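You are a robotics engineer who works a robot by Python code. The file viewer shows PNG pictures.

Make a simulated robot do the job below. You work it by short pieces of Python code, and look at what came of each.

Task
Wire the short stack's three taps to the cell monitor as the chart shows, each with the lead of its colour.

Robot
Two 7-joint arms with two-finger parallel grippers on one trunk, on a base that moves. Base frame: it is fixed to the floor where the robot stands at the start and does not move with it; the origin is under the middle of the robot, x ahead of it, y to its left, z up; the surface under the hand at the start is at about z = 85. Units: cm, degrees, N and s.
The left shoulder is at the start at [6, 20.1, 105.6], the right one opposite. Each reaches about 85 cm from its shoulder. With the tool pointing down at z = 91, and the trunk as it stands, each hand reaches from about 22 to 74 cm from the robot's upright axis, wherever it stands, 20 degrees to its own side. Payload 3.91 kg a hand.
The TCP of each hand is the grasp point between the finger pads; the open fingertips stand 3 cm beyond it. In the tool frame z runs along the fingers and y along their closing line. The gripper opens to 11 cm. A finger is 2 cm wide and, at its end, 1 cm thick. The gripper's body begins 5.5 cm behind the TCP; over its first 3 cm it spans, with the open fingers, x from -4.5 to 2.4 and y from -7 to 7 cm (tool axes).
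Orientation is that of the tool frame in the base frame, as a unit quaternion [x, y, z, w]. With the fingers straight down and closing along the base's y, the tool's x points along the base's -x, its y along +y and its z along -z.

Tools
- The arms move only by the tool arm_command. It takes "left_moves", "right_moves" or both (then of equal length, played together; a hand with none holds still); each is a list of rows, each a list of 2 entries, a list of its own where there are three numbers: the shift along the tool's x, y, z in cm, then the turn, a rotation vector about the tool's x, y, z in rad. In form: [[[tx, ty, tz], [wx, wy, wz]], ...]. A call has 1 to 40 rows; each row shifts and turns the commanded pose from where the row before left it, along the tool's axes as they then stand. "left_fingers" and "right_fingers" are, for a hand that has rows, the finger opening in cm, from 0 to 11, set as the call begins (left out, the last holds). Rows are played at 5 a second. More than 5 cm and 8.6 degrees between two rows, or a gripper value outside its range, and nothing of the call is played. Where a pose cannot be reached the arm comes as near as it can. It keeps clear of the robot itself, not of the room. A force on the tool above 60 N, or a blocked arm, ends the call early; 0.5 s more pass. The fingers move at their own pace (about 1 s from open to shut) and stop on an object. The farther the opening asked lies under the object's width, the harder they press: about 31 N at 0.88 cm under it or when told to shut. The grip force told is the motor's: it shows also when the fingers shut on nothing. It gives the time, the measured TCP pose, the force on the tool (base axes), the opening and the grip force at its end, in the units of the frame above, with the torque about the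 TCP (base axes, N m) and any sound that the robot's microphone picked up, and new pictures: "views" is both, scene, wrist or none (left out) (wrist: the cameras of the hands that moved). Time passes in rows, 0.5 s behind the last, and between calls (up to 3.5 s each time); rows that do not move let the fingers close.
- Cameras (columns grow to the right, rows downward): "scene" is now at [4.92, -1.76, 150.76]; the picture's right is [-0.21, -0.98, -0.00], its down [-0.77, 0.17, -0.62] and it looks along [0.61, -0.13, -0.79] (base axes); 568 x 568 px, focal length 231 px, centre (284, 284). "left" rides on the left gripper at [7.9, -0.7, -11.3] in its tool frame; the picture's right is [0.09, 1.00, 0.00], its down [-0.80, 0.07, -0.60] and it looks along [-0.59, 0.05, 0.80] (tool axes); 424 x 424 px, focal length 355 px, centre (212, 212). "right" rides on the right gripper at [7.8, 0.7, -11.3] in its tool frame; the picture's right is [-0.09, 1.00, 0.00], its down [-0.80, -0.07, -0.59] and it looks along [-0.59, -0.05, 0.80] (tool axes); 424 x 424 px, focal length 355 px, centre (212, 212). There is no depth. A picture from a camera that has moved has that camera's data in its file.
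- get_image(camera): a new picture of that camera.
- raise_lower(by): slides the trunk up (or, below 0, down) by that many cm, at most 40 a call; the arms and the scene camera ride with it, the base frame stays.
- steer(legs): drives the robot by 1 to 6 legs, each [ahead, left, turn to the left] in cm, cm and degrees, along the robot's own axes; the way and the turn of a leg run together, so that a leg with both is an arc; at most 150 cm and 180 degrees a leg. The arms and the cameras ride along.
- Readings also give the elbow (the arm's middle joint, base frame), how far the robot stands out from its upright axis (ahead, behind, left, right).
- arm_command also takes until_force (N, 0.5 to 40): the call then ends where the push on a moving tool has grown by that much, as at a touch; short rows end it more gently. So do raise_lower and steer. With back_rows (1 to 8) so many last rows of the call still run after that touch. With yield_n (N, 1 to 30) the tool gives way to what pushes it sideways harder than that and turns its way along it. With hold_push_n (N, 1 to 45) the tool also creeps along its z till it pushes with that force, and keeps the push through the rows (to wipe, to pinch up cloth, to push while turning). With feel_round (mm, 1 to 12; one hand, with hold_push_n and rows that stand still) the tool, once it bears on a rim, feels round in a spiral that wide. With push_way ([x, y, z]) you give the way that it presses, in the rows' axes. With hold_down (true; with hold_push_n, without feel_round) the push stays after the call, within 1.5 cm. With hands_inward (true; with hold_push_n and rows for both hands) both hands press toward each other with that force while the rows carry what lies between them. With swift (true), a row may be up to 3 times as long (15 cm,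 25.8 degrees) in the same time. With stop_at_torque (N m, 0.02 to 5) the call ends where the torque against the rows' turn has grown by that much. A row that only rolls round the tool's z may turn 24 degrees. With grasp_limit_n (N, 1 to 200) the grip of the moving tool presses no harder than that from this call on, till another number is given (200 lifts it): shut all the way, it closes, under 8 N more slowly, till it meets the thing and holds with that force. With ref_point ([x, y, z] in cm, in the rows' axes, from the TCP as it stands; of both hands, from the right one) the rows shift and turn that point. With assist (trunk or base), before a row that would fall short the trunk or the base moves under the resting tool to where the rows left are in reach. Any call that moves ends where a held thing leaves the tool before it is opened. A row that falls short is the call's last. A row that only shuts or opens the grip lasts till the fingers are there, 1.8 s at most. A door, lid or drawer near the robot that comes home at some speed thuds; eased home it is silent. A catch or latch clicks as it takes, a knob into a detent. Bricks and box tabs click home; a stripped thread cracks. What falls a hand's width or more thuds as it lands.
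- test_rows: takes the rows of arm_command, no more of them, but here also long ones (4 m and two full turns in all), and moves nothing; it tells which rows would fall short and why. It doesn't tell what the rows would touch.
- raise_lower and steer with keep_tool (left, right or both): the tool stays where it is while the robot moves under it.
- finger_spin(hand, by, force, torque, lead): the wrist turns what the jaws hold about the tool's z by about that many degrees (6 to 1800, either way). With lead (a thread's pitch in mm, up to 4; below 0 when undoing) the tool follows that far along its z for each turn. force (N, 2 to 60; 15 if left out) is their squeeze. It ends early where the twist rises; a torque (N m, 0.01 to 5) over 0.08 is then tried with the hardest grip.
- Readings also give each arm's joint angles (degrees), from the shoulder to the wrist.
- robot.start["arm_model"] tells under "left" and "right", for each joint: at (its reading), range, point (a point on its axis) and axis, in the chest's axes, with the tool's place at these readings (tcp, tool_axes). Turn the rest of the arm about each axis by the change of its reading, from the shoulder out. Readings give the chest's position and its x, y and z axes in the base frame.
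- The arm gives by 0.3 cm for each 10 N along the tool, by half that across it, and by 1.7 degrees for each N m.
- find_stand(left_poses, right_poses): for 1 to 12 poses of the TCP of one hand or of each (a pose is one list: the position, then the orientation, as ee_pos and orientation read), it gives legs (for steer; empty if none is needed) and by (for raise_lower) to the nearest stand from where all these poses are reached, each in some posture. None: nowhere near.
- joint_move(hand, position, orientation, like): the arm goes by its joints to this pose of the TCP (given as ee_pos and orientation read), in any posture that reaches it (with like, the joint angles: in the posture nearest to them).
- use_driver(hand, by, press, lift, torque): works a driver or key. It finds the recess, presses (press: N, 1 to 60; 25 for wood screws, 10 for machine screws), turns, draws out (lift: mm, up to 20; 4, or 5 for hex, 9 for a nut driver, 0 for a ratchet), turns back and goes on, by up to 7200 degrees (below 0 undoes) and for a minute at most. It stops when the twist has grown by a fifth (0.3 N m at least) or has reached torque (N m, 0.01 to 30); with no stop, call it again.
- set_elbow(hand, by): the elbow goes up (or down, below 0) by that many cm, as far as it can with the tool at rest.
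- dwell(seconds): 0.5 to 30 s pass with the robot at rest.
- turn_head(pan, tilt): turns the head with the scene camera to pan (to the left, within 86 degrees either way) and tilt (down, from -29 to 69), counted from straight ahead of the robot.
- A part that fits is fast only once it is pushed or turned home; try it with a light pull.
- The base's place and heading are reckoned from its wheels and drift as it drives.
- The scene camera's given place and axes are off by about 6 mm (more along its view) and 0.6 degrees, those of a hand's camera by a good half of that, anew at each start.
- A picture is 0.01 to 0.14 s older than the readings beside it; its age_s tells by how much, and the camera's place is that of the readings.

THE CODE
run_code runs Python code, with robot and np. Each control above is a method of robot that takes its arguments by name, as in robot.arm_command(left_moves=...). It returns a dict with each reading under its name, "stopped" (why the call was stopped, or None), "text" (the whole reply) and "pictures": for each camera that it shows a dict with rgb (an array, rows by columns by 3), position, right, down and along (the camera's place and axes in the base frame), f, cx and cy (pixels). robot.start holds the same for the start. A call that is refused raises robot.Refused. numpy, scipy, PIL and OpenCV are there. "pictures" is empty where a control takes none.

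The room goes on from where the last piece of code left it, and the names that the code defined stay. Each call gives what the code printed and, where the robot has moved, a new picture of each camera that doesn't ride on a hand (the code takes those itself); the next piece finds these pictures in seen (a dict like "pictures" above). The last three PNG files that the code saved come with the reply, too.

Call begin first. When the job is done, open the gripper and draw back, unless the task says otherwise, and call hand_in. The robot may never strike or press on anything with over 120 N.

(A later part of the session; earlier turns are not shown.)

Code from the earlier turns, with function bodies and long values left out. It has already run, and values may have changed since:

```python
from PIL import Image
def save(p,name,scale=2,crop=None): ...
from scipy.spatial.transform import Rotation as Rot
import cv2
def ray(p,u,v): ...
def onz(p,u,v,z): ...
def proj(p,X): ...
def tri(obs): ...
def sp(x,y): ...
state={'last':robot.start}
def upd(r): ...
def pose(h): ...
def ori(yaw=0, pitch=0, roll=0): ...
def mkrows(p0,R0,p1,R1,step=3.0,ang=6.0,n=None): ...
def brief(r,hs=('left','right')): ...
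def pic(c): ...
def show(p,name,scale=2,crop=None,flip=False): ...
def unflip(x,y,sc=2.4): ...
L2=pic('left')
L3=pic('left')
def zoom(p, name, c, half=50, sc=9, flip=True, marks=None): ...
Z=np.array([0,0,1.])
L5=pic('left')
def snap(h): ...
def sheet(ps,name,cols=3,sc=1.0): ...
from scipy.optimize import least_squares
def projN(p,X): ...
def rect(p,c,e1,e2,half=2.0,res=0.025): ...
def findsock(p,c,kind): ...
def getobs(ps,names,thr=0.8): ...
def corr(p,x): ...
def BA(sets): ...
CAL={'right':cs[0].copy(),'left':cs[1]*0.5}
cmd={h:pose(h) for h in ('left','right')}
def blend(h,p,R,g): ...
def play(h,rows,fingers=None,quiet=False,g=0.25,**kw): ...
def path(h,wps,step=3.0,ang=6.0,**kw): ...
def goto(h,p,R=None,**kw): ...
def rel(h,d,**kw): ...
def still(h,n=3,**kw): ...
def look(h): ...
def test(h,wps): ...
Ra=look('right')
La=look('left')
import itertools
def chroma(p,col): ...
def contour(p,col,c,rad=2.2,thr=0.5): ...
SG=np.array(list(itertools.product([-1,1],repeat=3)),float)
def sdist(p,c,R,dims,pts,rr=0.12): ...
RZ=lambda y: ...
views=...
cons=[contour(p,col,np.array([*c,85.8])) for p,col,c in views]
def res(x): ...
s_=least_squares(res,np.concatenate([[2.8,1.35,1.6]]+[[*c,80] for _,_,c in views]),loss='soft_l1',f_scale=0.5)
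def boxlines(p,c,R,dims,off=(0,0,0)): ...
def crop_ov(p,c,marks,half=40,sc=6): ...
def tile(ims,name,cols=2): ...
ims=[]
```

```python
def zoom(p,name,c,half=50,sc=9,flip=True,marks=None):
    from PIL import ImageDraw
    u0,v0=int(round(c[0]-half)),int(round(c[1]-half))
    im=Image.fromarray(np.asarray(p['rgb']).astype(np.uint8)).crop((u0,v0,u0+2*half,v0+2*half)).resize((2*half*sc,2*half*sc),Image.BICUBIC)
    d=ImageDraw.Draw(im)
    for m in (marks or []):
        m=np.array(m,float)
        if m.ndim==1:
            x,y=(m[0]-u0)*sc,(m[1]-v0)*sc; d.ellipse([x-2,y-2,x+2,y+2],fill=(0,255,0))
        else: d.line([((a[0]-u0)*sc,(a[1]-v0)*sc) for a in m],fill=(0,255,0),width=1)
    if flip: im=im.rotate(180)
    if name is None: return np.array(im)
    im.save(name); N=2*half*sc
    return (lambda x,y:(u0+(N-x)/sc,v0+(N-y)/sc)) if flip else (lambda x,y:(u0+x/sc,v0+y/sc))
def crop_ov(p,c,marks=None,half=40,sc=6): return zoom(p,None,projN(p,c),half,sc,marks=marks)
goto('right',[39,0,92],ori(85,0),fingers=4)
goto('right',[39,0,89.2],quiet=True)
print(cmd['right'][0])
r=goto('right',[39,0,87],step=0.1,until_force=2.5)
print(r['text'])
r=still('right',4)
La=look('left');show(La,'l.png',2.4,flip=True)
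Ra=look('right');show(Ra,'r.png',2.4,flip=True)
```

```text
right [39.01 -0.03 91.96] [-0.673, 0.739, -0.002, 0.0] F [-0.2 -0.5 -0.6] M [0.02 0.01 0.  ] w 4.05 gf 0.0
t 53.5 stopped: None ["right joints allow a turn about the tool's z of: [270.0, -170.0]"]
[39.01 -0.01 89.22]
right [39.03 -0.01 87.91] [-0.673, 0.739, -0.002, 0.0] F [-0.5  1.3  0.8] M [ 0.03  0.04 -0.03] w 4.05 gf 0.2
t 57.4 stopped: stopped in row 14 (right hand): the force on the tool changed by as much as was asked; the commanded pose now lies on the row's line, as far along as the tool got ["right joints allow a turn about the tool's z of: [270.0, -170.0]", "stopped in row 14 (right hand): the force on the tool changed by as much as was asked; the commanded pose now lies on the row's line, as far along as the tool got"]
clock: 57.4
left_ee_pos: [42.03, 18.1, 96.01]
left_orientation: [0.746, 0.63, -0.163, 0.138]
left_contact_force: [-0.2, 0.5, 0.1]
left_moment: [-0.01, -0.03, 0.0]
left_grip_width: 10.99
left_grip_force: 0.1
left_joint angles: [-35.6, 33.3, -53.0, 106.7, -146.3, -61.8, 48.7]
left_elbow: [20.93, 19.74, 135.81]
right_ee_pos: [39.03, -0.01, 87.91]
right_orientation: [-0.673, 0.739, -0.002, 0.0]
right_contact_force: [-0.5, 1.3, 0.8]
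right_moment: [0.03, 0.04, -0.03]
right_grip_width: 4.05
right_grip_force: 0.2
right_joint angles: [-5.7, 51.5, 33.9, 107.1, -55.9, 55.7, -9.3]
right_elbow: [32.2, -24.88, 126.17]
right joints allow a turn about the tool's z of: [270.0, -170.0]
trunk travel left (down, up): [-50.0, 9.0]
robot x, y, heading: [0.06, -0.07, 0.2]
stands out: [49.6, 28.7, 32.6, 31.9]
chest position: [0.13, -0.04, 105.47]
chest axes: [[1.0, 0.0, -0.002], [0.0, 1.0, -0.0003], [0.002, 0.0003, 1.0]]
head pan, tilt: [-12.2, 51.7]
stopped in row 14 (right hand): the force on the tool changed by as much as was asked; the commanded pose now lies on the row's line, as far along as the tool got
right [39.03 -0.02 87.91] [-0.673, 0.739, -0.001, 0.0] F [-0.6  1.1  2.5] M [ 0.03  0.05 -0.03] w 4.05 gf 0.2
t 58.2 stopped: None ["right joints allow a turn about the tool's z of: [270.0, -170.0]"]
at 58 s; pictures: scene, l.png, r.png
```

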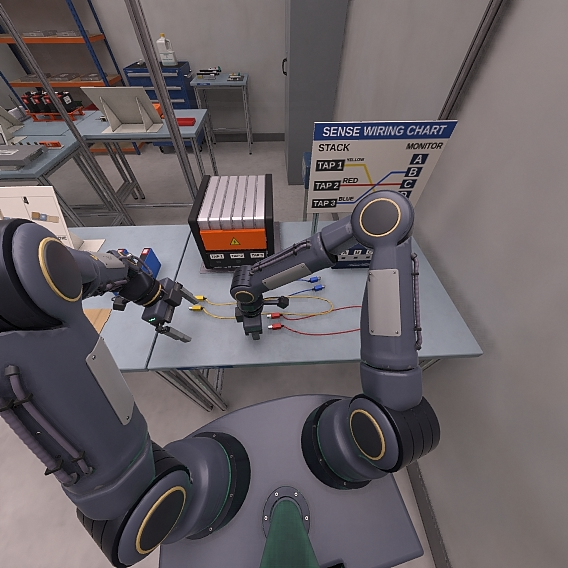

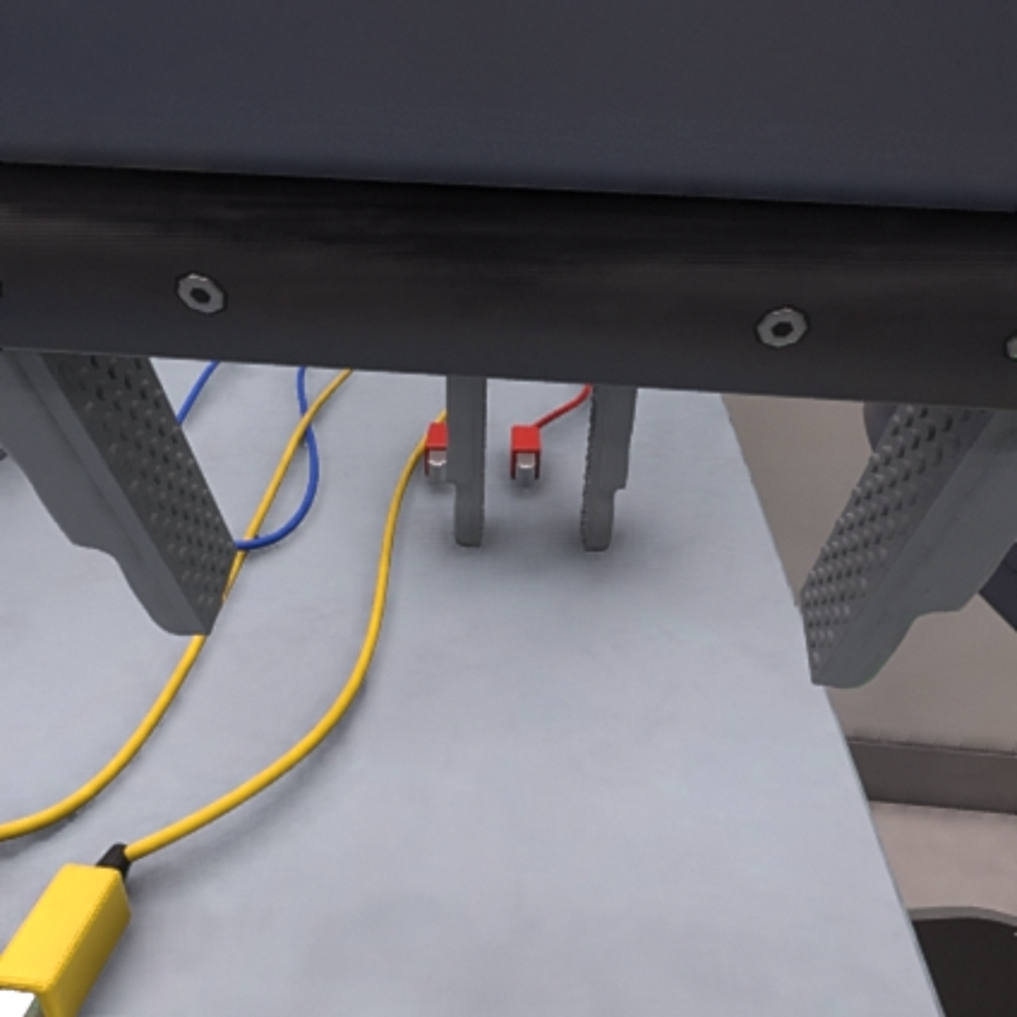

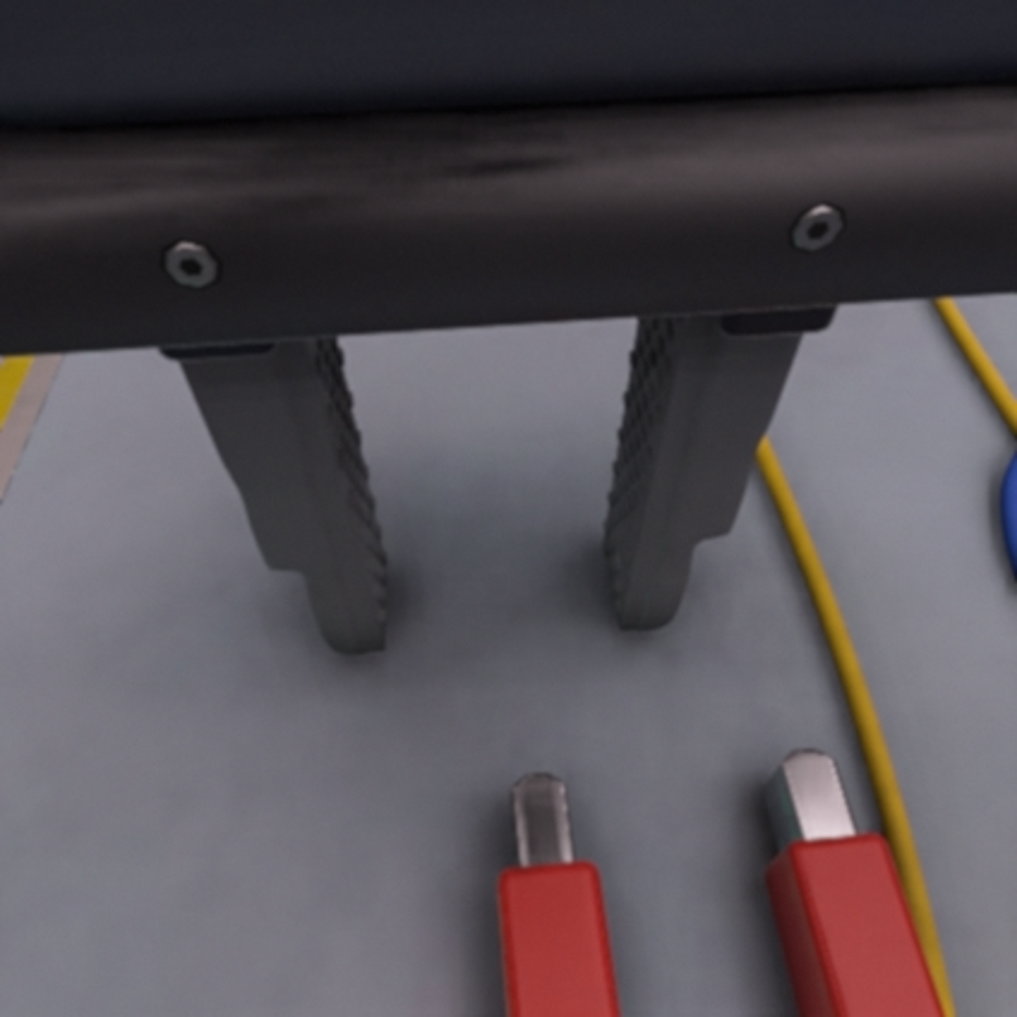

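```python
ZTOUCH={'right':87.93}
def tp(p,x): return p['tcp']+p['R'].apply(x)
mk=[projN(Ra,tp(Ra,[sx*1,sy*2.02,2.93])) for sx in(-1,1) for sy in (-1,1)]
zoom(Ra,'a.png',projN(Ra,tp(Ra,[0,0,2])),90,5,marks=mk)
BD=[2.8,1.38,1.48]
def fitplug(p,col,c,yaw,dims=BD,z=85.72,rad=2.3):
    c=np.array([c[0],c[1],z])
    for it in range(2):
        con=contour(p,col,c,rad)
        f=lambda x:sdist(p,np.array([x[0],x[1],z]),RZ(x[2]),dims,con)
        m=con.mean(0); c0=onz(p,m[0],m[1],z)
        s=least_squares(f,[c0[0],c0[1],yaw],loss='soft_l1',f_scale=0.5,x_scale=[1,1,20])
        c=np.array([s.x[0],s.x[1],z]); yaw=s.x[2]
    print(col,c,round(yaw,1),'rms',round(float(np.sqrt(np.mean(s.fun**2))),2))
    return c,yaw
def ov(p,c,yaw,flat,half=55,sc=8):
    R=RZ(yaw)
    return crop_ov(p,c,boxlines(p,c,R,[2.8,1.48,1.38] if flat else BD)+boxlines(p,c,R,[1.2,1.17,0.8] if flat else [1.2,0.8,1.17],[2.0,0,0]),half,sc)
def topple(h,c,yaw,dirn,w=6.0,h0=1.1,toolyaw=None):
    # dirn: +1 pushes to the plug's left (seen along its nose), -1 to its right
    n=RZ(yaw).apply([0,dirn,0]); R=ori(yaw if toolyaw is None else toolyaw,0); zt=ZTOUCH[h]
    piv=np.array([c[0],c[1],0])+n*0.69
    P=lambda a,hh:piv+n*(a+w/2)+Z*(zt+hh)
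    goto(h,P(-1.85,3.0),R,fingers=w,quiet=True)
    still(h,2,quiet=True)
    goto(h,P(-1.85,h0),step=0.5,quiet=True,until_force=4)
    rad=np.hypot(1.38,h0); a0=np.arctan2(h0,1.38)
    wps=[P(-1.45,h0)]+[P(-rad*np.cos(a),rad*np.sin(a)) for a in np.linspace(a0,np.radians(112),12)]
    r=path(h,wps,step=0.25,quiet=True)
    goto(h,P(0.6,4.5),step=1.5)
goto('right',[38.7,-6.4,91.5],ori(85,0),fingers=6,quiet=True) if rel('right',[0,0,3.5],quiet=True) else None
Ra=look('right'); r2,r2y=fitplug(Ra,'r',[38.7,-6.35],85)
topple('right',r2,r2y,+1)
Ra=look('right');show(Ra,'r.png',2.4,flip=True)
La=look('left');zoom(La,'b.png',projN(La,[41,-6,85.8]),45,10)
```

```text
r [38.77 -6.28 85.72] 84.8 rms 0.94
right [34.49 -5.85 92.5 ] [-0.677, 0.736, -0.002, 0.0] F [ 1.  -0.3  0.3] M [-0.02 -0.01 -0.03] w 6.04 gf 0.0
t 66.4 stopped: None ["right joints allow a turn about the tool's z of: [280.0, -170.0]"]
at 66 s; pictures: scene, a.png, r.png, b.png
```

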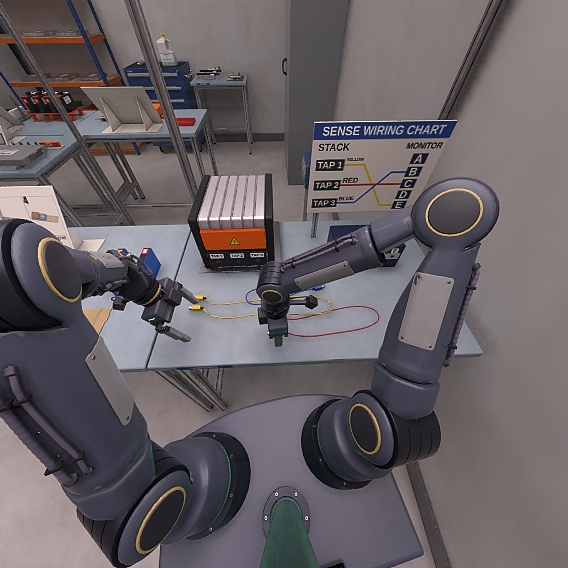

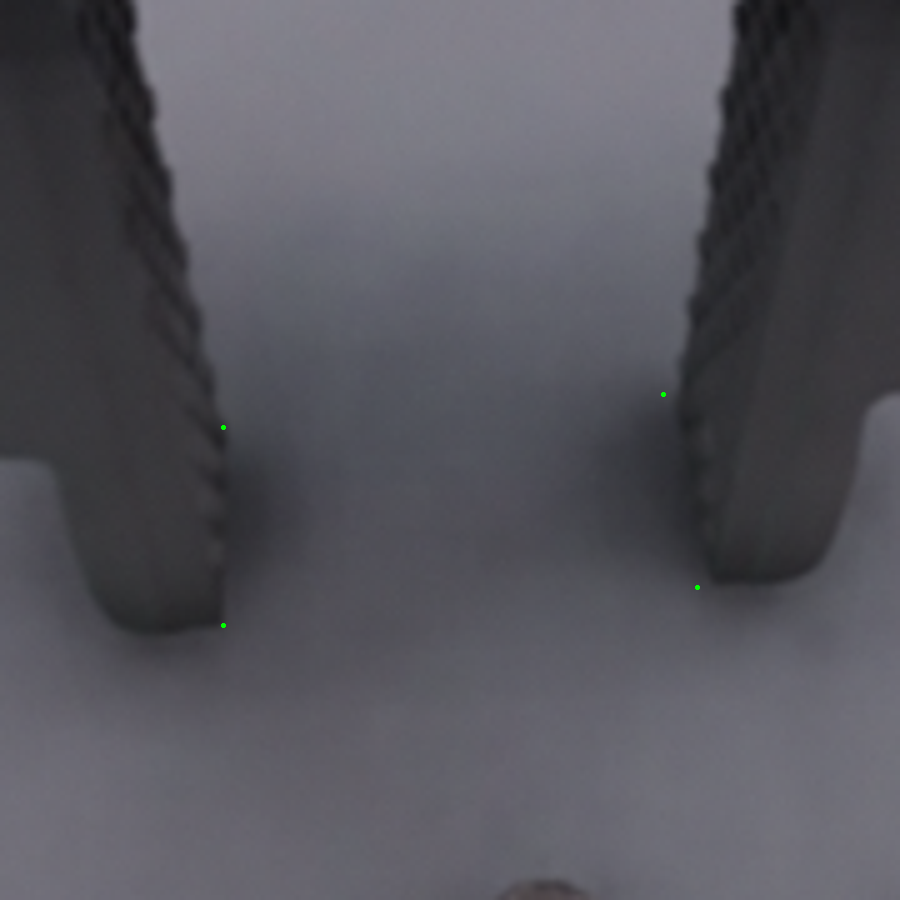

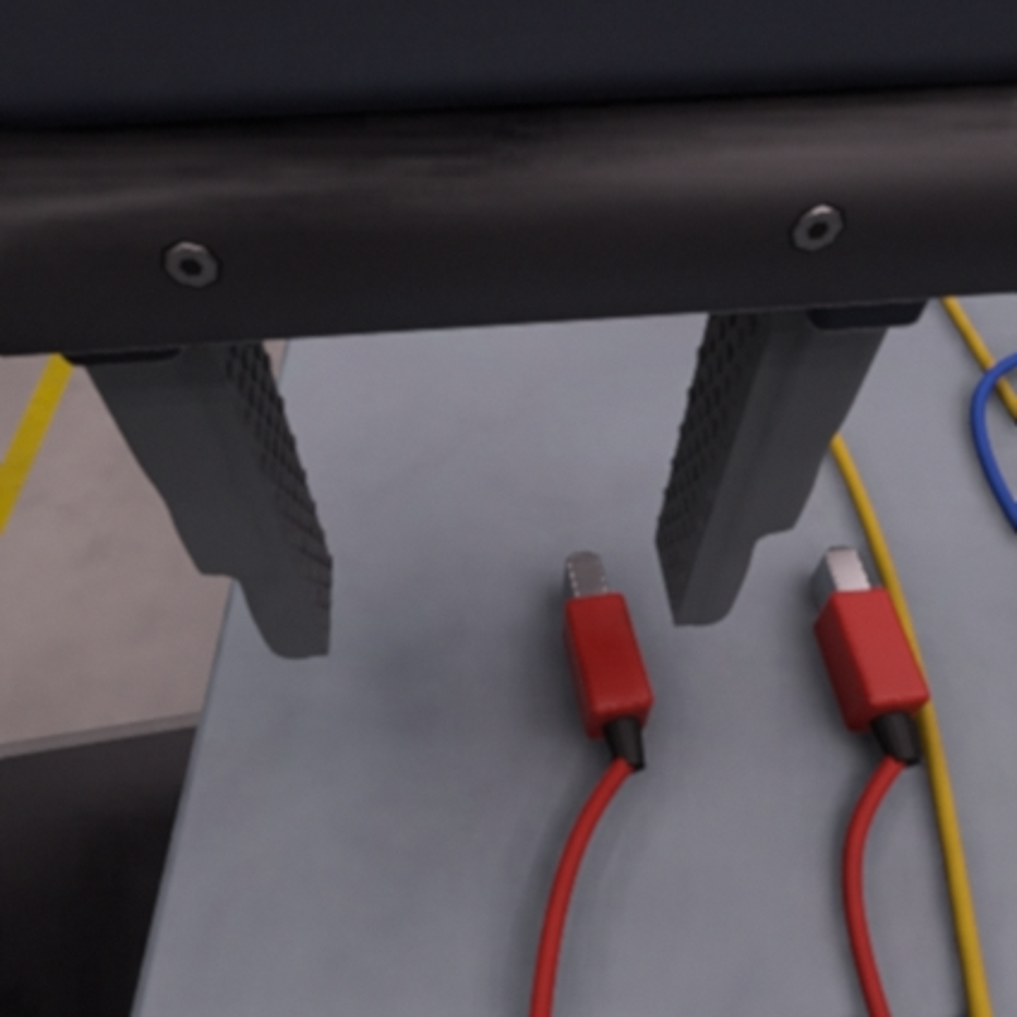

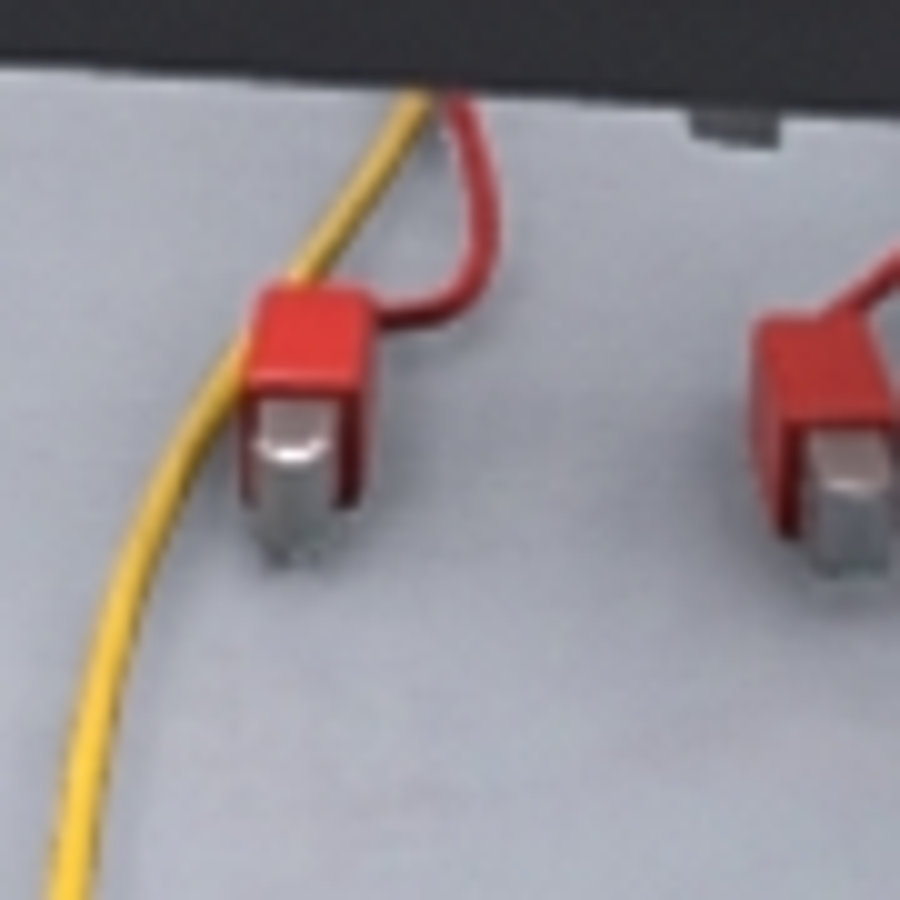

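```python
r2,r2y=fitplug(Ra,'r',[37.7,-6.2],88)
goto('left',[38.5,7,92.5],ori(-95,35),quiet=True)
def topple_dbg(h,c,yaw,dirn,pts,w=6.0,viewer='left'):
    n=RZ(yaw).apply([0,dirn,0]); R=ori(yaw,0); zt=ZTOUCH[h]
    piv=np.array([c[0],c[1],0])+n*0.69
    P=lambda a,hh:piv+n*(a+w/2)+Z*(zt+hh)
    goto(h,P(-1.85,3.0),R,fingers=w,quiet=True)
    ims=[]
    for a,hh in pts:
        goto(h,P(a,hh),step=0.3 if ims else 0.6,quiet=True)
        v=look(viewer); ims.append(crop_ov(v,c+RZ(yaw).apply([1,0,0])+n*0.5,None,48,3))
    goto(h,P(pts[-1][0],4.5),step=1.5,quiet=True)
    v=look(viewer); ims.append(crop_ov(v,c+RZ(yaw).apply([1,0,0])+n*0.5,None,48,3))
    tile(ims,'a.png',4)
topple_dbg('right',r2,r2y,+1,[(-1.85,1.1),(-1.3,1.1),(-1.0,1.2),(-0.7,1.35),(-0.4,1.45),(-0.0,1.5),(0.4,1.5)])
Ra=look('right');show(Ra,'r.png',2,flip=True)
```

```text
r [37.05 -5.92 85.72] 89.1 rms 0.51
at 75 s; pictures: scene, a.png, r.png
```

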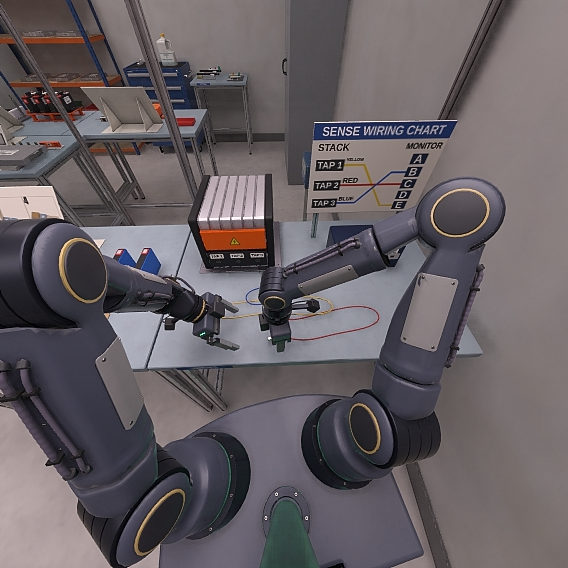

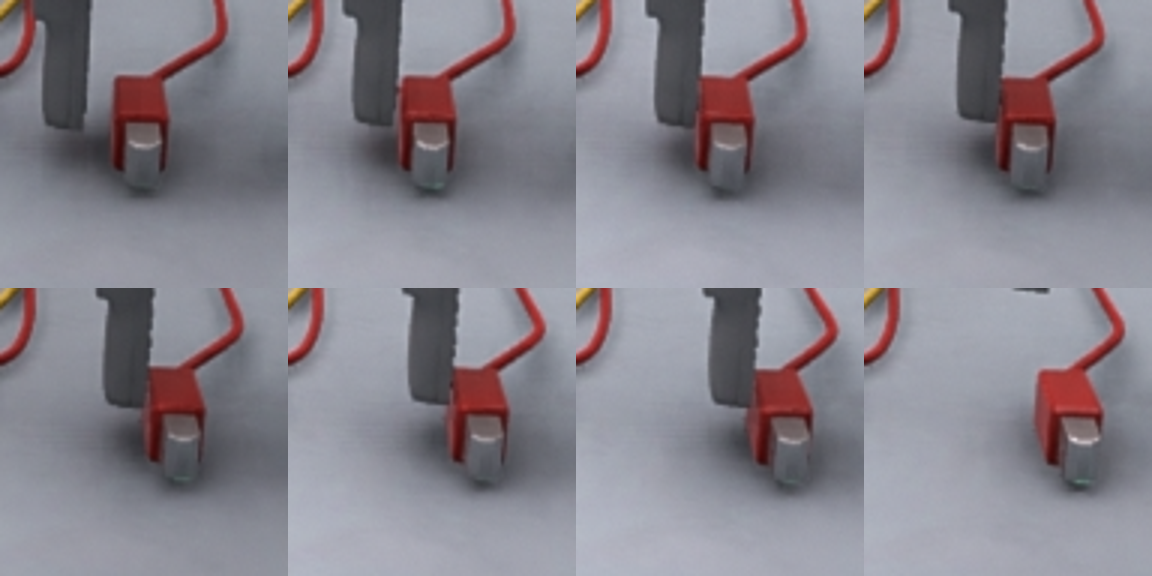

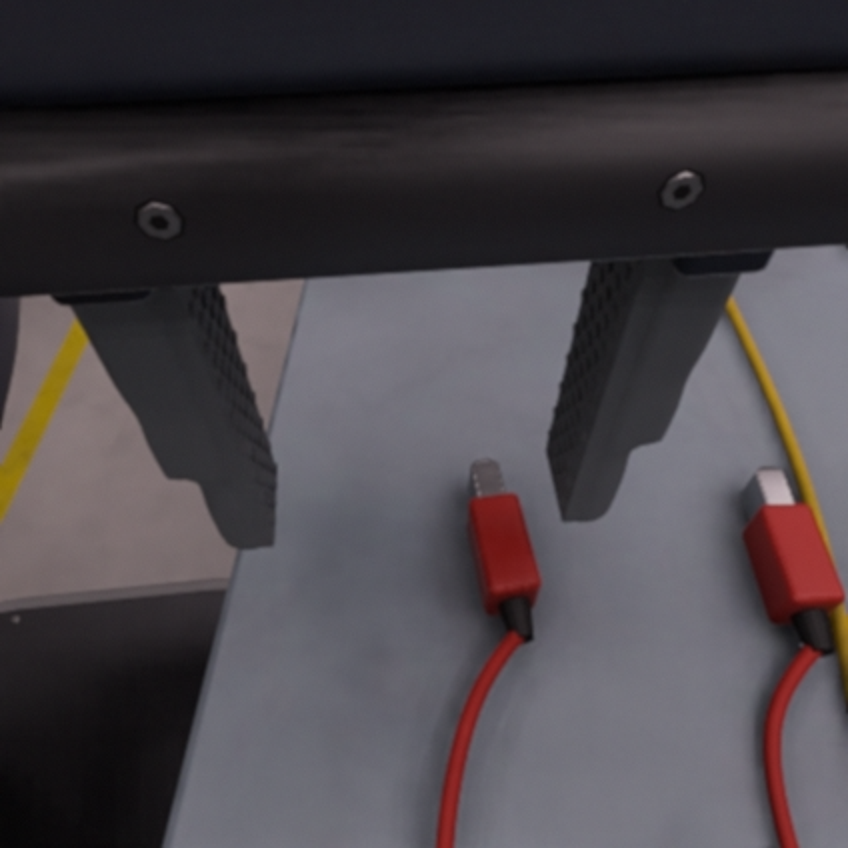

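```python
RX=lambda a:Rot.from_euler('x',a,degrees=True)
PIT=30.0; TAU=8.0
def recv_pose(Pc,Rp,F=(0.5,0,-0.3),pit=PIT):
    Rt=ori(0,pit); t=np.array(F)-Rt.apply([-1,0,2.93])
    return Pc+Rp.apply(t),Rp*Rt
def giv_local(a_rear=0.5,b_tip=-0.33,tau=TAU):
    Rt=ori(0,-tau); t=np.array([a_rear,0,b_tip])-Rt.apply([1,0,2.93])
    return t,Rt
def giv_pose(Pc,Rp):
    t,Rt=giv_local(); Rq=Rp*RX(-90)
    return Pc+Rq.apply(t),Rq*Rt
path('right',[(np.array([38,-12,98.]),ori(70,5)),(np.array([40,-33,106.]),ori(-10,30))])
path('left',[(np.array([42,5,100.]),ori(-60,20)),(np.array([43,-5,101.]),ori(-10,-8))])
Ph=np.array([44,-13,100.])
for yaw,roll in [(-10,0),(-10,25),(10,25),(-10,45)]:
    Rh=RZ(yaw)*RX(roll)
    print(yaw,roll); test('left',[giv_pose(Ph,Rh)])
```

```text
right [ 40.14 -33.09 105.99] [0.083, 0.963, -0.019, 0.255] F [ 0.  -0.5 -0.5] M [ 0.    0.02 -0.03] w 6.04 gf 0.0
t 79.7 stopped: None ["right joints allow a turn about the tool's z of: [240.0, -180.0]"]
left [ 43.24  -5.12 101.04] [0.084, 0.994, 0.008, -0.069] F [ 0.2 -0.6  0.4] M [ 0.01 -0.01 -0.02] w 10.99 gf 0.0
t 83.6 stopped: None ["left joints allow a turn about the tool's z of: [360.0, -10.0]"]
-10 0
every row is in reach
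-10 25
every row is in reach
10 25
every row is in reach
-10 45
every row is in reach
at 84 s; pictures: scene
```

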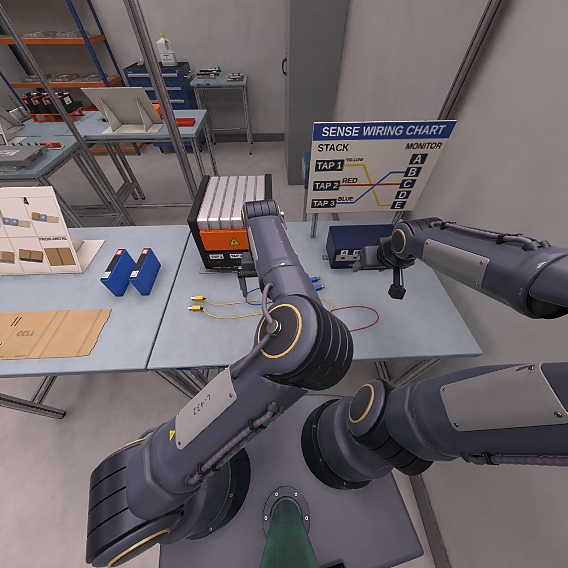

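```python
def arms():
    r=state['last']
    for h in('left','right'): print(h,r[h+'_joint angles'],'elbow',r[h+'_elbow'])
    print('out',r['stands out'],'chest',r['chest position'],'base',r['robot x, y, heading'])
arms()
goto('left',[38,18,115],ori(-20,10))
arms()
```

```text
left [-74.1, 73.6, -80.0, 79.6, -129.8, -90.6, 169.8] elbow [14.74, -5.84, 125.44]
right [40.3, -8.2, 26.9, 120.9, -20.9, 33.2, 6.2] elbow [2.32, -28.67, 138.22]
out [50.2, 28.7, 29.1, 38.7] chest [0.19, -0.11, 105.51] base [0.06, -0.07, 0.2]
left [ 37.68  17.81 115.27] [0.171, 0.981, -0.014, 0.086] F [-0.5 -0.4  0. ] M [0.01 0.03 0.02] w 10.99 gf 0.0
t 86.1 stopped: None ["left joints allow a turn about the tool's z of: [320.0, -70.0]"]
left [-87.8, 48.7, -114.6, 101.7, -146.3, -83.7, 130.8] elbow [6.89, 3.96, 135.3]
right [40.3, -8.1, 26.9, 120.7, -20.8, 33.3, 6.1] elbow [2.32, -28.67, 138.22]
out [43.0, 28.7, 28.7, 38.7] chest [0.04, -0.06, 105.59] base [0.06, -0.07, 0.2]
at 86 s; pictures: scene
```

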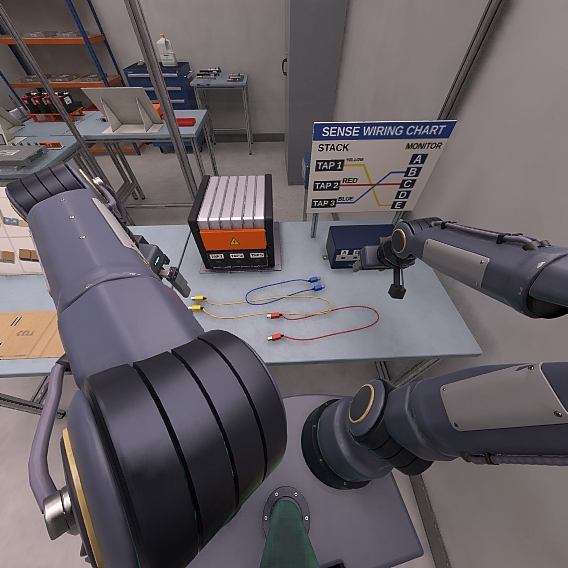

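```python
def jmove(h,p,R,like=None):
    kw={} if like is None else {'like':[float(x) for x in like]}
    r=upd(robot.joint_move(hand=h,position=[float(x) for x in p],orientation=[float(x) for x in R.as_quat()],**kw))
    blend(h,np.array(p,float),R,0.3); brief(r,(h,)); arms()
jmove('left',[37,12,115],ori(0,0),like=[-30.4,17.3,10.3,88.8,-18.2,87.8,43.6])
AM=robot.start['arm_model']
def fk(h,q):
    m=AM[h]; R=Rot.identity(); t=np.zeros(3); pts=[]
    for i in range(7):
        pt=np.array(m['point'][i]); ax=np.array(m['axis'][i]); pts.append(R.apply(pt)+t)
        Ri=Rot.from_rotvec(ax/np.linalg.norm(ax)*np.radians(q[i]-m['at'][i]))
        t=t+R.apply(pt-Ri.apply(pt)); R=R*Ri
    c=np.array(state['last']['chest position'])
    return R.apply(m['tcp'])+t+c,R*Rot.from_matrix(np.array(m['tool_axes']).T),np.array(pts)+c
for h in('left','right'):
    a=fk(h,state['last'][h+'_joint angles']); print(a[0],a[1].as_quat(),pose(h)[0],a[2][3],a[2][5])
```

```text
left [ 37.01  12.01 115.06] [-0.001, 1.0, -0.001, 0.0] F [ 0.1 -0.1  0. ] M [ 0.   -0.01  0.02] w 10.99 gf 0.1
t 91.1 stopped: None []
left [-23.3, 9.4, 7.6, 95.4, -18.2, 86.1, 33.9] elbow [11.13, 29.52, 137.65]
right [40.3, -8.1, 26.9, 120.8, -20.8, 33.2, 6.1] elbow [2.34, -28.91, 138.24]
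out [43.0, 28.7, 36.9, 38.6] chest [0.05, -0.02, 105.62] base [0.06, -0.07, 0.2]
[ 36.78  12.14 115.16] [ 0.  1. -0.  0.] [ 37.01  12.01 115.06] [ 10.94  29.59 137.72] [ 36.78  12.21 135.66]
[ 39.91 -33.05 106.11] [ 0.08  0.96 -0.02  0.26] [ 40.15 -33.07 105.98] [  2.24 -28.66 138.15] [ 29.87 -31.45 123.92]
at 91 s; pictures: scene
```

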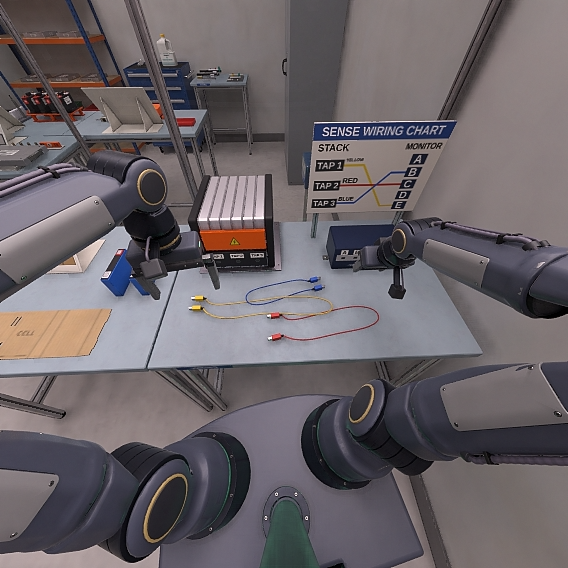

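```python
Ph=np.array([44,-13,100.]); Rh=RZ(-10)*RX(35)
gp,gR=giv_pose(Ph,Rh); rp,rR=recv_pose(Ph,Rh)
print(gp,rp)
path('left',[(np.array([44,-5,104.]),ori(-10,-8)),(gp,gR)],fingers=1.4)
arms()
pre=rp-rR.apply([0,0,7])
test('right',[(pre,rR),(rp,rR)])
```

```text
[ 46.22 -11.37 101.4 ] [ 42.02 -13.66 101.42]
left [ 46.21 -11.35 101.28] [0.107, 0.879, -0.454, -0.102] F [ 0.3  1.  -0.3] M [ 0.    0.01 -0.01] w 1.39 gf 0.1
t 95.2 stopped: None ["left joints allow a turn about the tool's z of: [220.0, -190.0]"]
left [-0.2, 53.6, 33.5, 82.7, 13.0, 53.1, 3.5] elbow [33.0, 26.87, 124.36]
right [40.3, -8.3, 26.8, 120.9, -20.6, 33.2, 5.9] elbow [2.17, -28.9, 138.19]
out [57.0, 28.7, 34.6, 38.6] chest [0.22, -0.02, 105.6] base [0.06, -0.07, 0.2]
every row is in reach
at 95 s; pictures: scene
```

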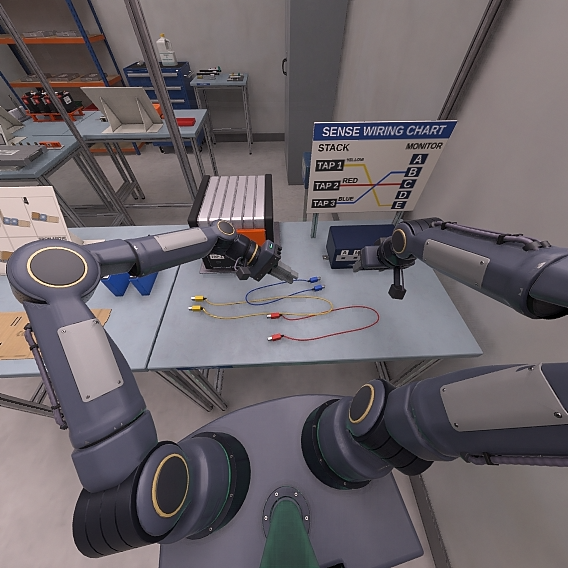

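```python
goto('right',pre,rR,fingers=3.6)
goto('right',rp-rR.apply([0,0,1.5]),step=0.5,until_force=3)
Ra=look('right');La=look('left')
def plugmarks(p,c,R):  # R: flat frame (z = thin way of nose)
    return boxlines(p,c,R,[2.8,1.55,1.38])+boxlines(p,c,R,[1.25,1.17,0.8],[2.025,0,0])
zoom(Ra,'r.png',projN(Ra,Ph),110,4,marks=plugmarks(Ra,Ph,Rh));zoom(La,'l.png',projN(La,Ph),110,4,marks=plugmarks(La,Ph,Rh))
arms()
```

```text
right [ 37.98 -16.43 106.09] [0.159, 0.912, 0.266, 0.27] F [ 0.2 -0.1  0.2] M [0.02 0.02 0.02] w 3.63 gf 0.1
t 96.8 stopped: None ["right joints allow a turn about the tool's z of: [220.0, -250.0]"]
right [ 41.14 -14.17 102.44] [0.157, 0.912, 0.267, 0.27] F [-0.2  0.4  0. ] M [-0.01  0.03 -0.01] w 3.63 gf 0.2
t 99.7 stopped: None ["right joints allow a turn about the tool's z of: [180.0, -260.0]"]
left [-0.2, 53.5, 33.4, 82.6, 13.0, 53.2, 3.6] elbow [33.0, 26.87, 124.36]
right [19.1, 2.2, 24.2, 133.0, 23.6, 9.8, -4.3] elbow [7.05, -32.4, 137.04]
out [57.0, 28.7, 34.6, 38.8] chest [0.23, -0.07, 105.54] base [0.06, -0.07, 0.2]
at 100 s; pictures: scene, r.png, l.png
```

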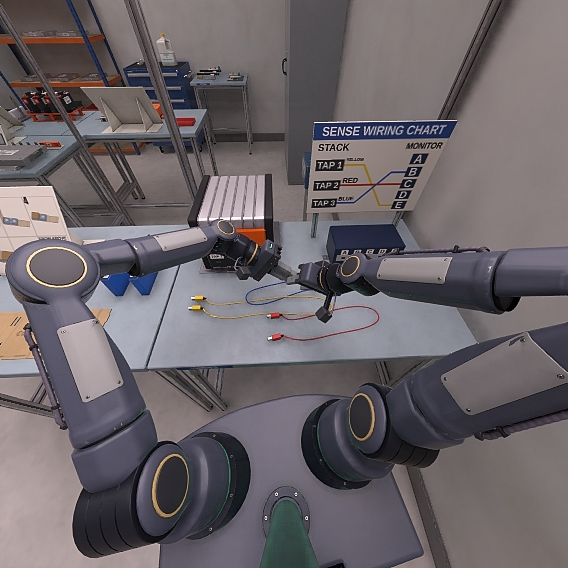

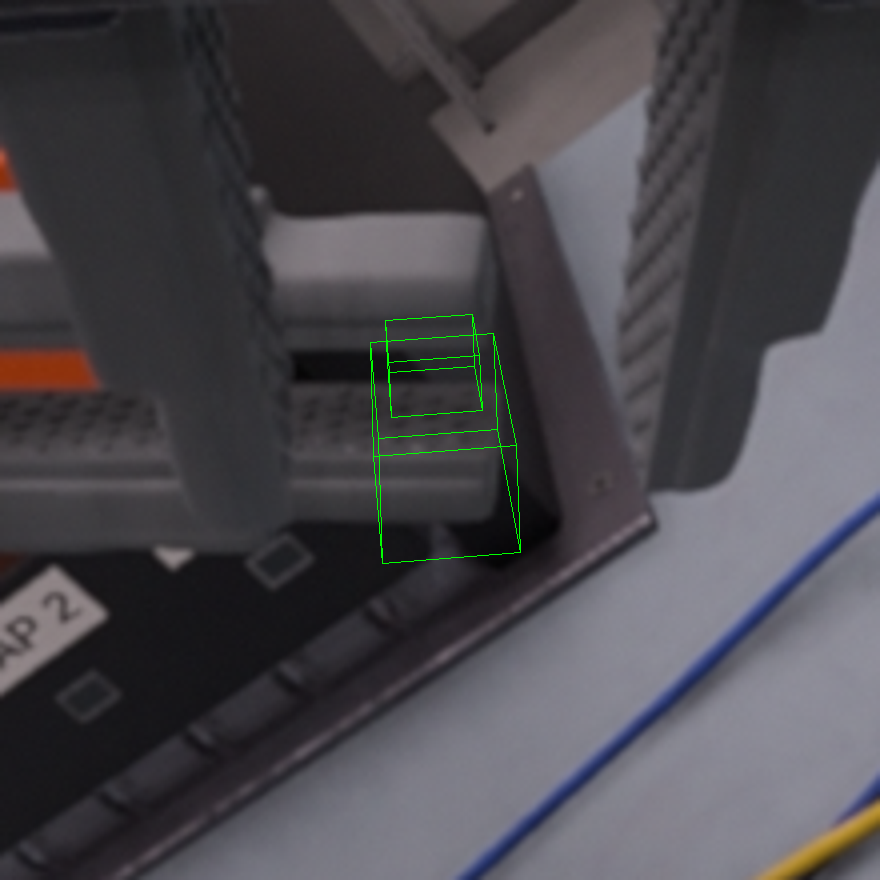

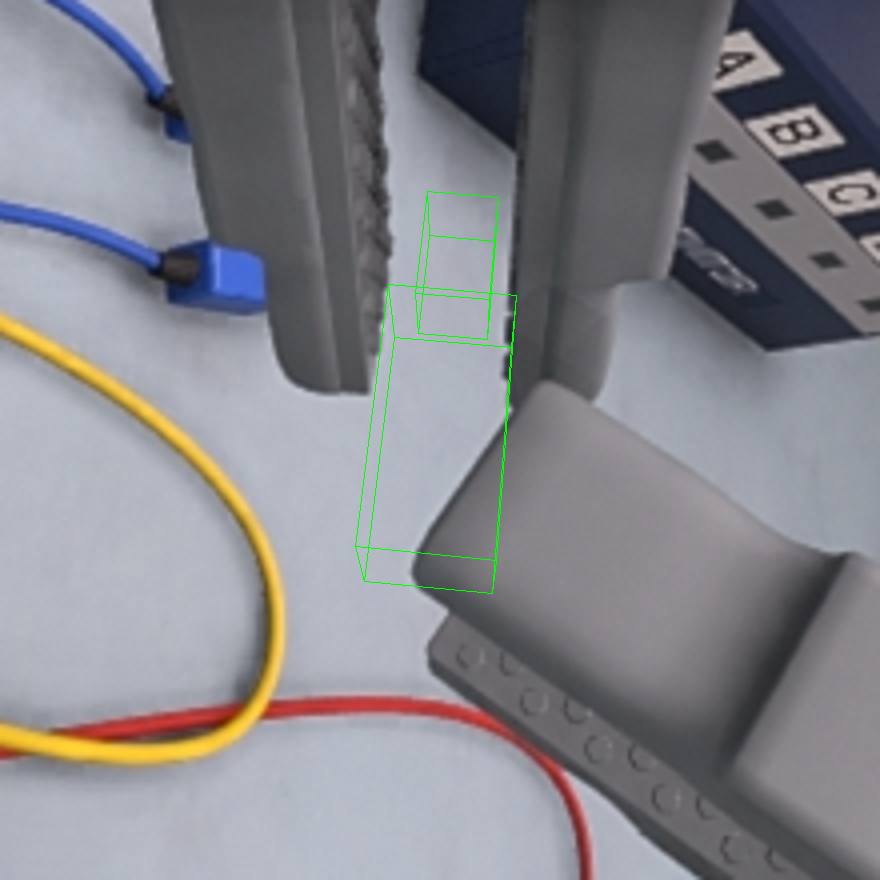

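```python
goto('right',rp,step=0.25,until_force=2.5)
still('right',3,fingers=1.6)
Ra=look('right');La=look('left')
tile([zoom(Ra,None,projN(Ra,Ph),90,3,marks=plugmarks(Ra,Ph,Rh)),zoom(La,None,projN(La,Ph),90,3,marks=plugmarks(La,Ph,Rh))],'a.png')
still('right',3,fingers=3.6,quiet=True)
goto('right',pre,step=1.5,quiet=True)
goto('right',[42,-34,104],ori(-10,25))
still('left',4,fingers=4.0)
La=look('left')
mk=[projN(La,tp(La,[sx*1,sy*2.02,2.93])) for sx in(-1,1) for sy in (-1,1)]
zoom(La,'l.png',projN(La,tp(La,[0,0,2])),90,5,marks=mk)
```

```text
right [ 41.94 -13.52 101.34] [0.157, 0.912, 0.267, 0.27] F [-0.4 -0.1  0.6] M [ 0.01  0.01 -0.03] w 3.63 gf 0.1
t 101.3 stopped: None ["right joints allow a turn about the tool's z of: [210.0, -260.0]"]
right [ 41.96 -13.52 101.33] [0.158, 0.911, 0.269, 0.27] F [0.1 0.2 0.7] M [-0.02  0.02 -0.01] w 1.65 gf 0.0
t 102.5 stopped: None ["right joints allow a turn about the tool's z of: [210.0, -260.0]"]
right [ 41.87 -34.28 104.01] [0.085, 0.973, -0.017, 0.215] F [ 0.5  0.6 -0.6] M [ 0.   -0.01  0.  ] w 3.63 gf 0.1
t 107.1 stopped: None ["right joints allow a turn about the tool's z of: [160.0, -180.0]"]
left [ 46.21 -11.39 101.31] [0.108, 0.88, -0.452, -0.103] F [-0.7 -0.5  0. ] M [-0.01  0.    0.02] w 3.98 gf 0.1
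t 108.4 stopped: None ["left joints allow a turn about the tool's z of: [220.0, -190.0]"]
at 108 s; pictures: scene, a.png, l.png
```

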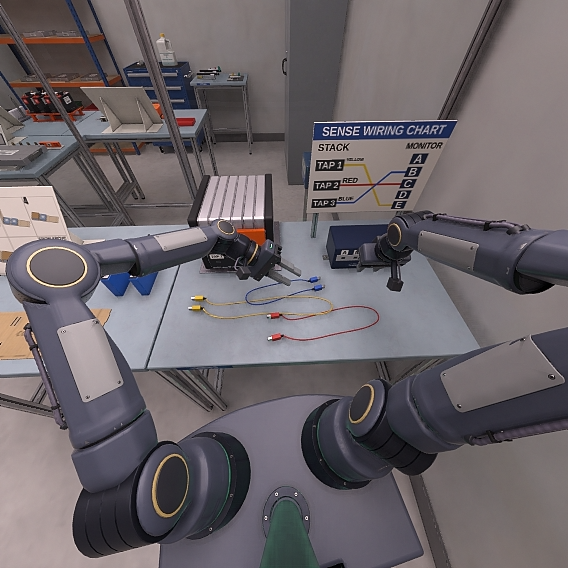

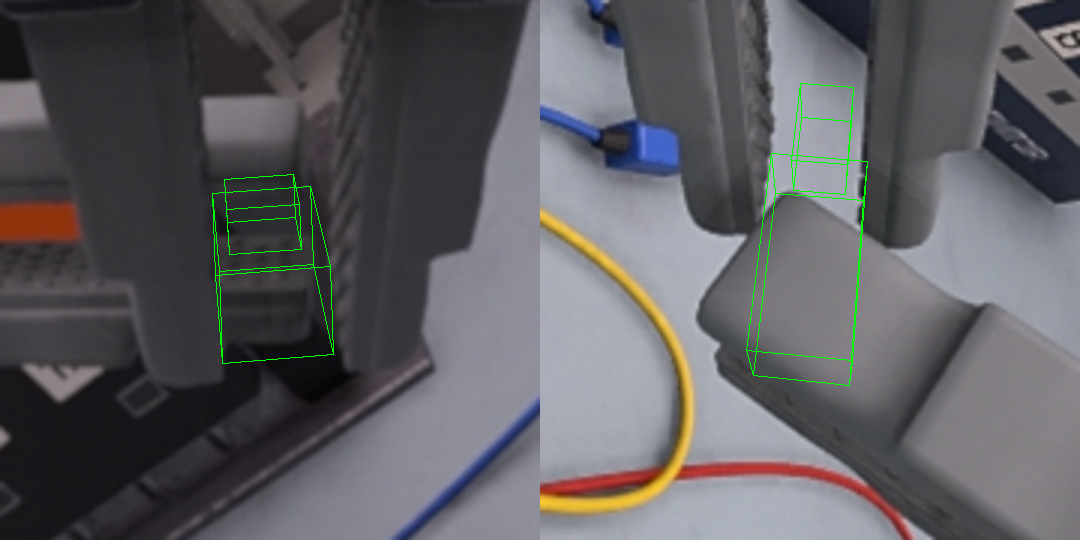

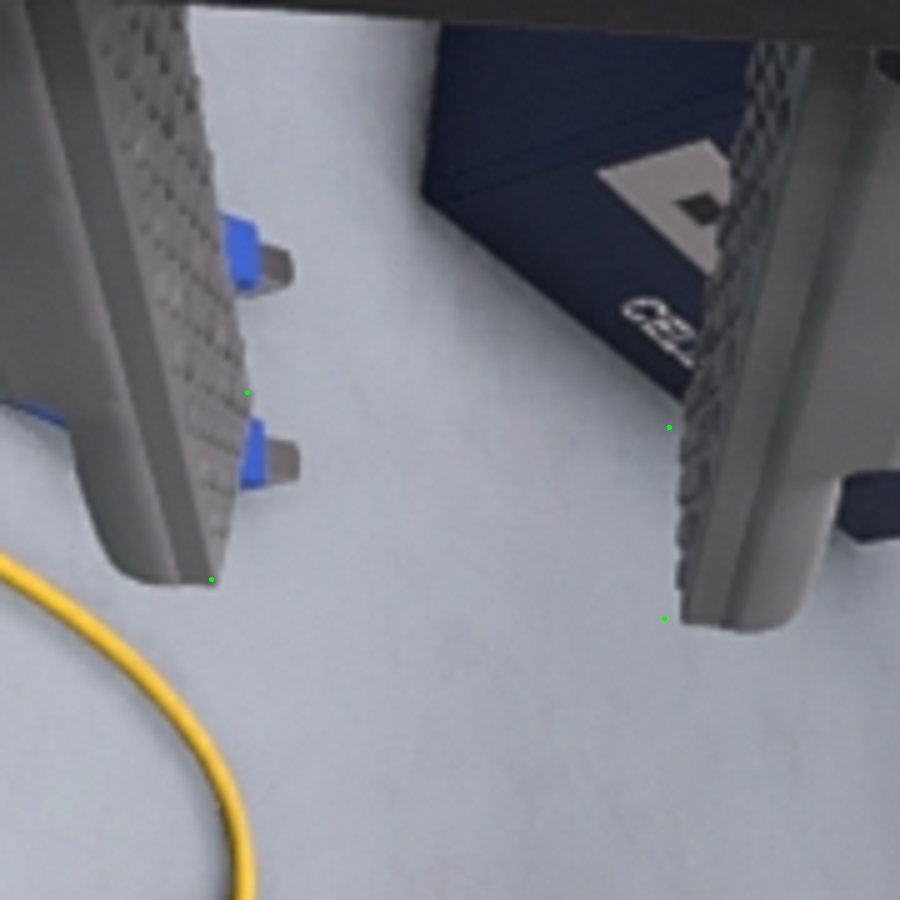

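```python
path('left',[(np.array([42,-5,101.]),ori(-10,-8)),(np.array([35.3,-4.5,93.]),ori(90,-8))],fingers=3.6)
arms()
La=look('left'); r2,r2y=fitplug(La,'r',[35.3,-5.9],90)
tile([ov(La,r2,r2y,False)],'a.png',1)
```

```text
left [35.2  -4.52 92.92] [0.706, -0.705, 0.049, 0.048] F [ 0.8 -0.1  0. ] M [0.02 0.01 0.  ] w 3.57 gf 0.0
t 114.2 stopped: None ["left joints allow a turn about the tool's z of: [350.0, -100.0]"]
left [-50.9, 39.4, -16.0, 110.5, 0.6, 38.7, 127.3] elbow [19.27, 13.5, 135.79]
right [39.8, -0.7, 27.1, 115.9, -26.6, 37.3, 10.4] elbow [5.71, -31.66, 137.44]
out [44.4, 28.7, 29.8, 39.8] chest [0.12, -0.05, 105.49] base [0.06, -0.07, 0.2]
r [35.19 -5.49 85.72] 92.8 rms 0.39
at 114 s; pictures: scene, a.png
```

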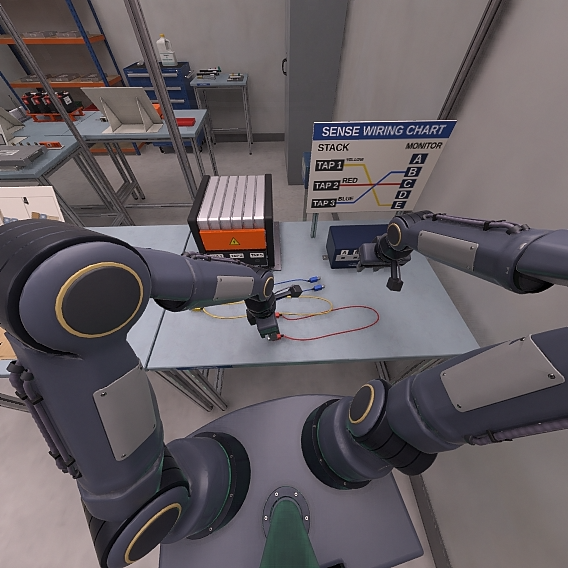

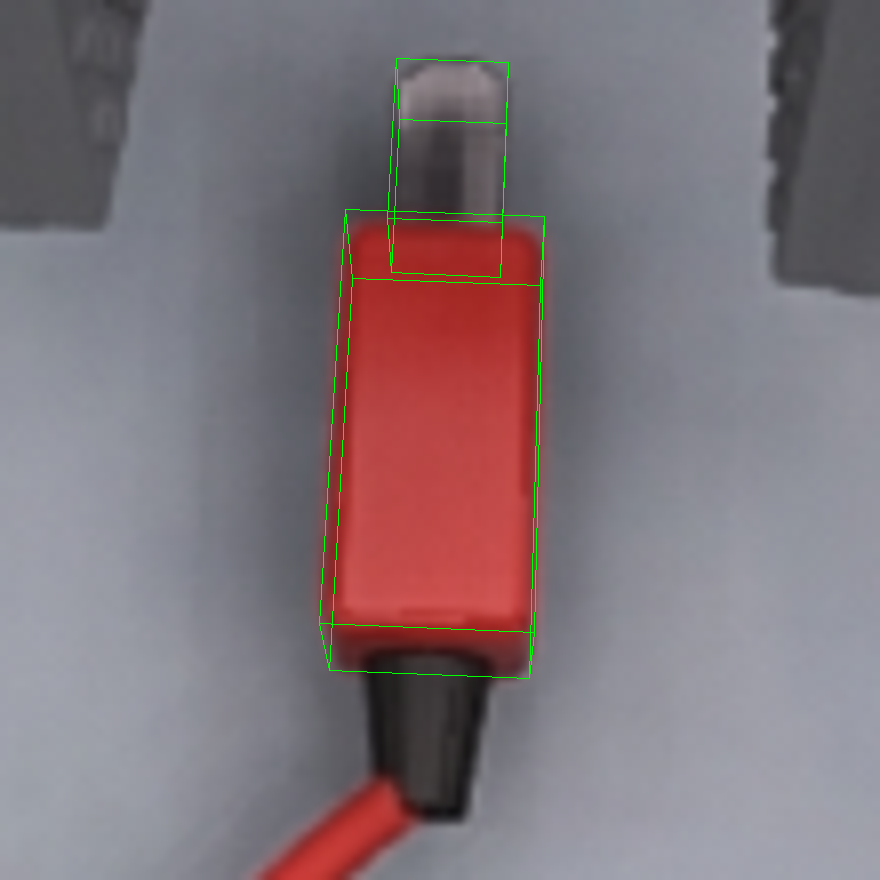

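```python
ZC=85.76
def pick_pose(c,yaw,**k):
    t,Rt=giv_local(**k); Rp=RZ(yaw); return np.array([c[0],c[1],ZC])+Rp.apply(t),Rp*Rt
def shut(h,n=6,**k): return still(h,n,fingers=0,**k)
pp,pR=pick_pose(r2,r2y)
goto('left',pp+Z*2.0,pR,quiet=True)
goto('left',pp,step=0.3,until_force=3)
La=look('left'); c2,y2=fitplug(La,'r',r2,r2y)
tile([ov(La,r2,r2y,False,70,6)],'a.png',1)
print(La['R'].inv().apply(c2-La['tcp']), pR.inv().apply(np.array([*r2[:2],85.72])-pp))
```

```text
left [35.05 -3.55 88.17] [0.723, -0.688, 0.051, 0.05] F [0.7 0.2 0.1] M [-0.01  0.02  0.04] w 3.57 gf 0.0
t 116.6 stopped: None ["left joints allow a turn about the tool's z of: [360.0, -100.0]"]
r [35.13 -5.57 85.72] 92.3 rms 0.57
[1.65 0.02 2.71] [ 1.54 -0.    2.71]
at 117 s; pictures: scene, a.png
```

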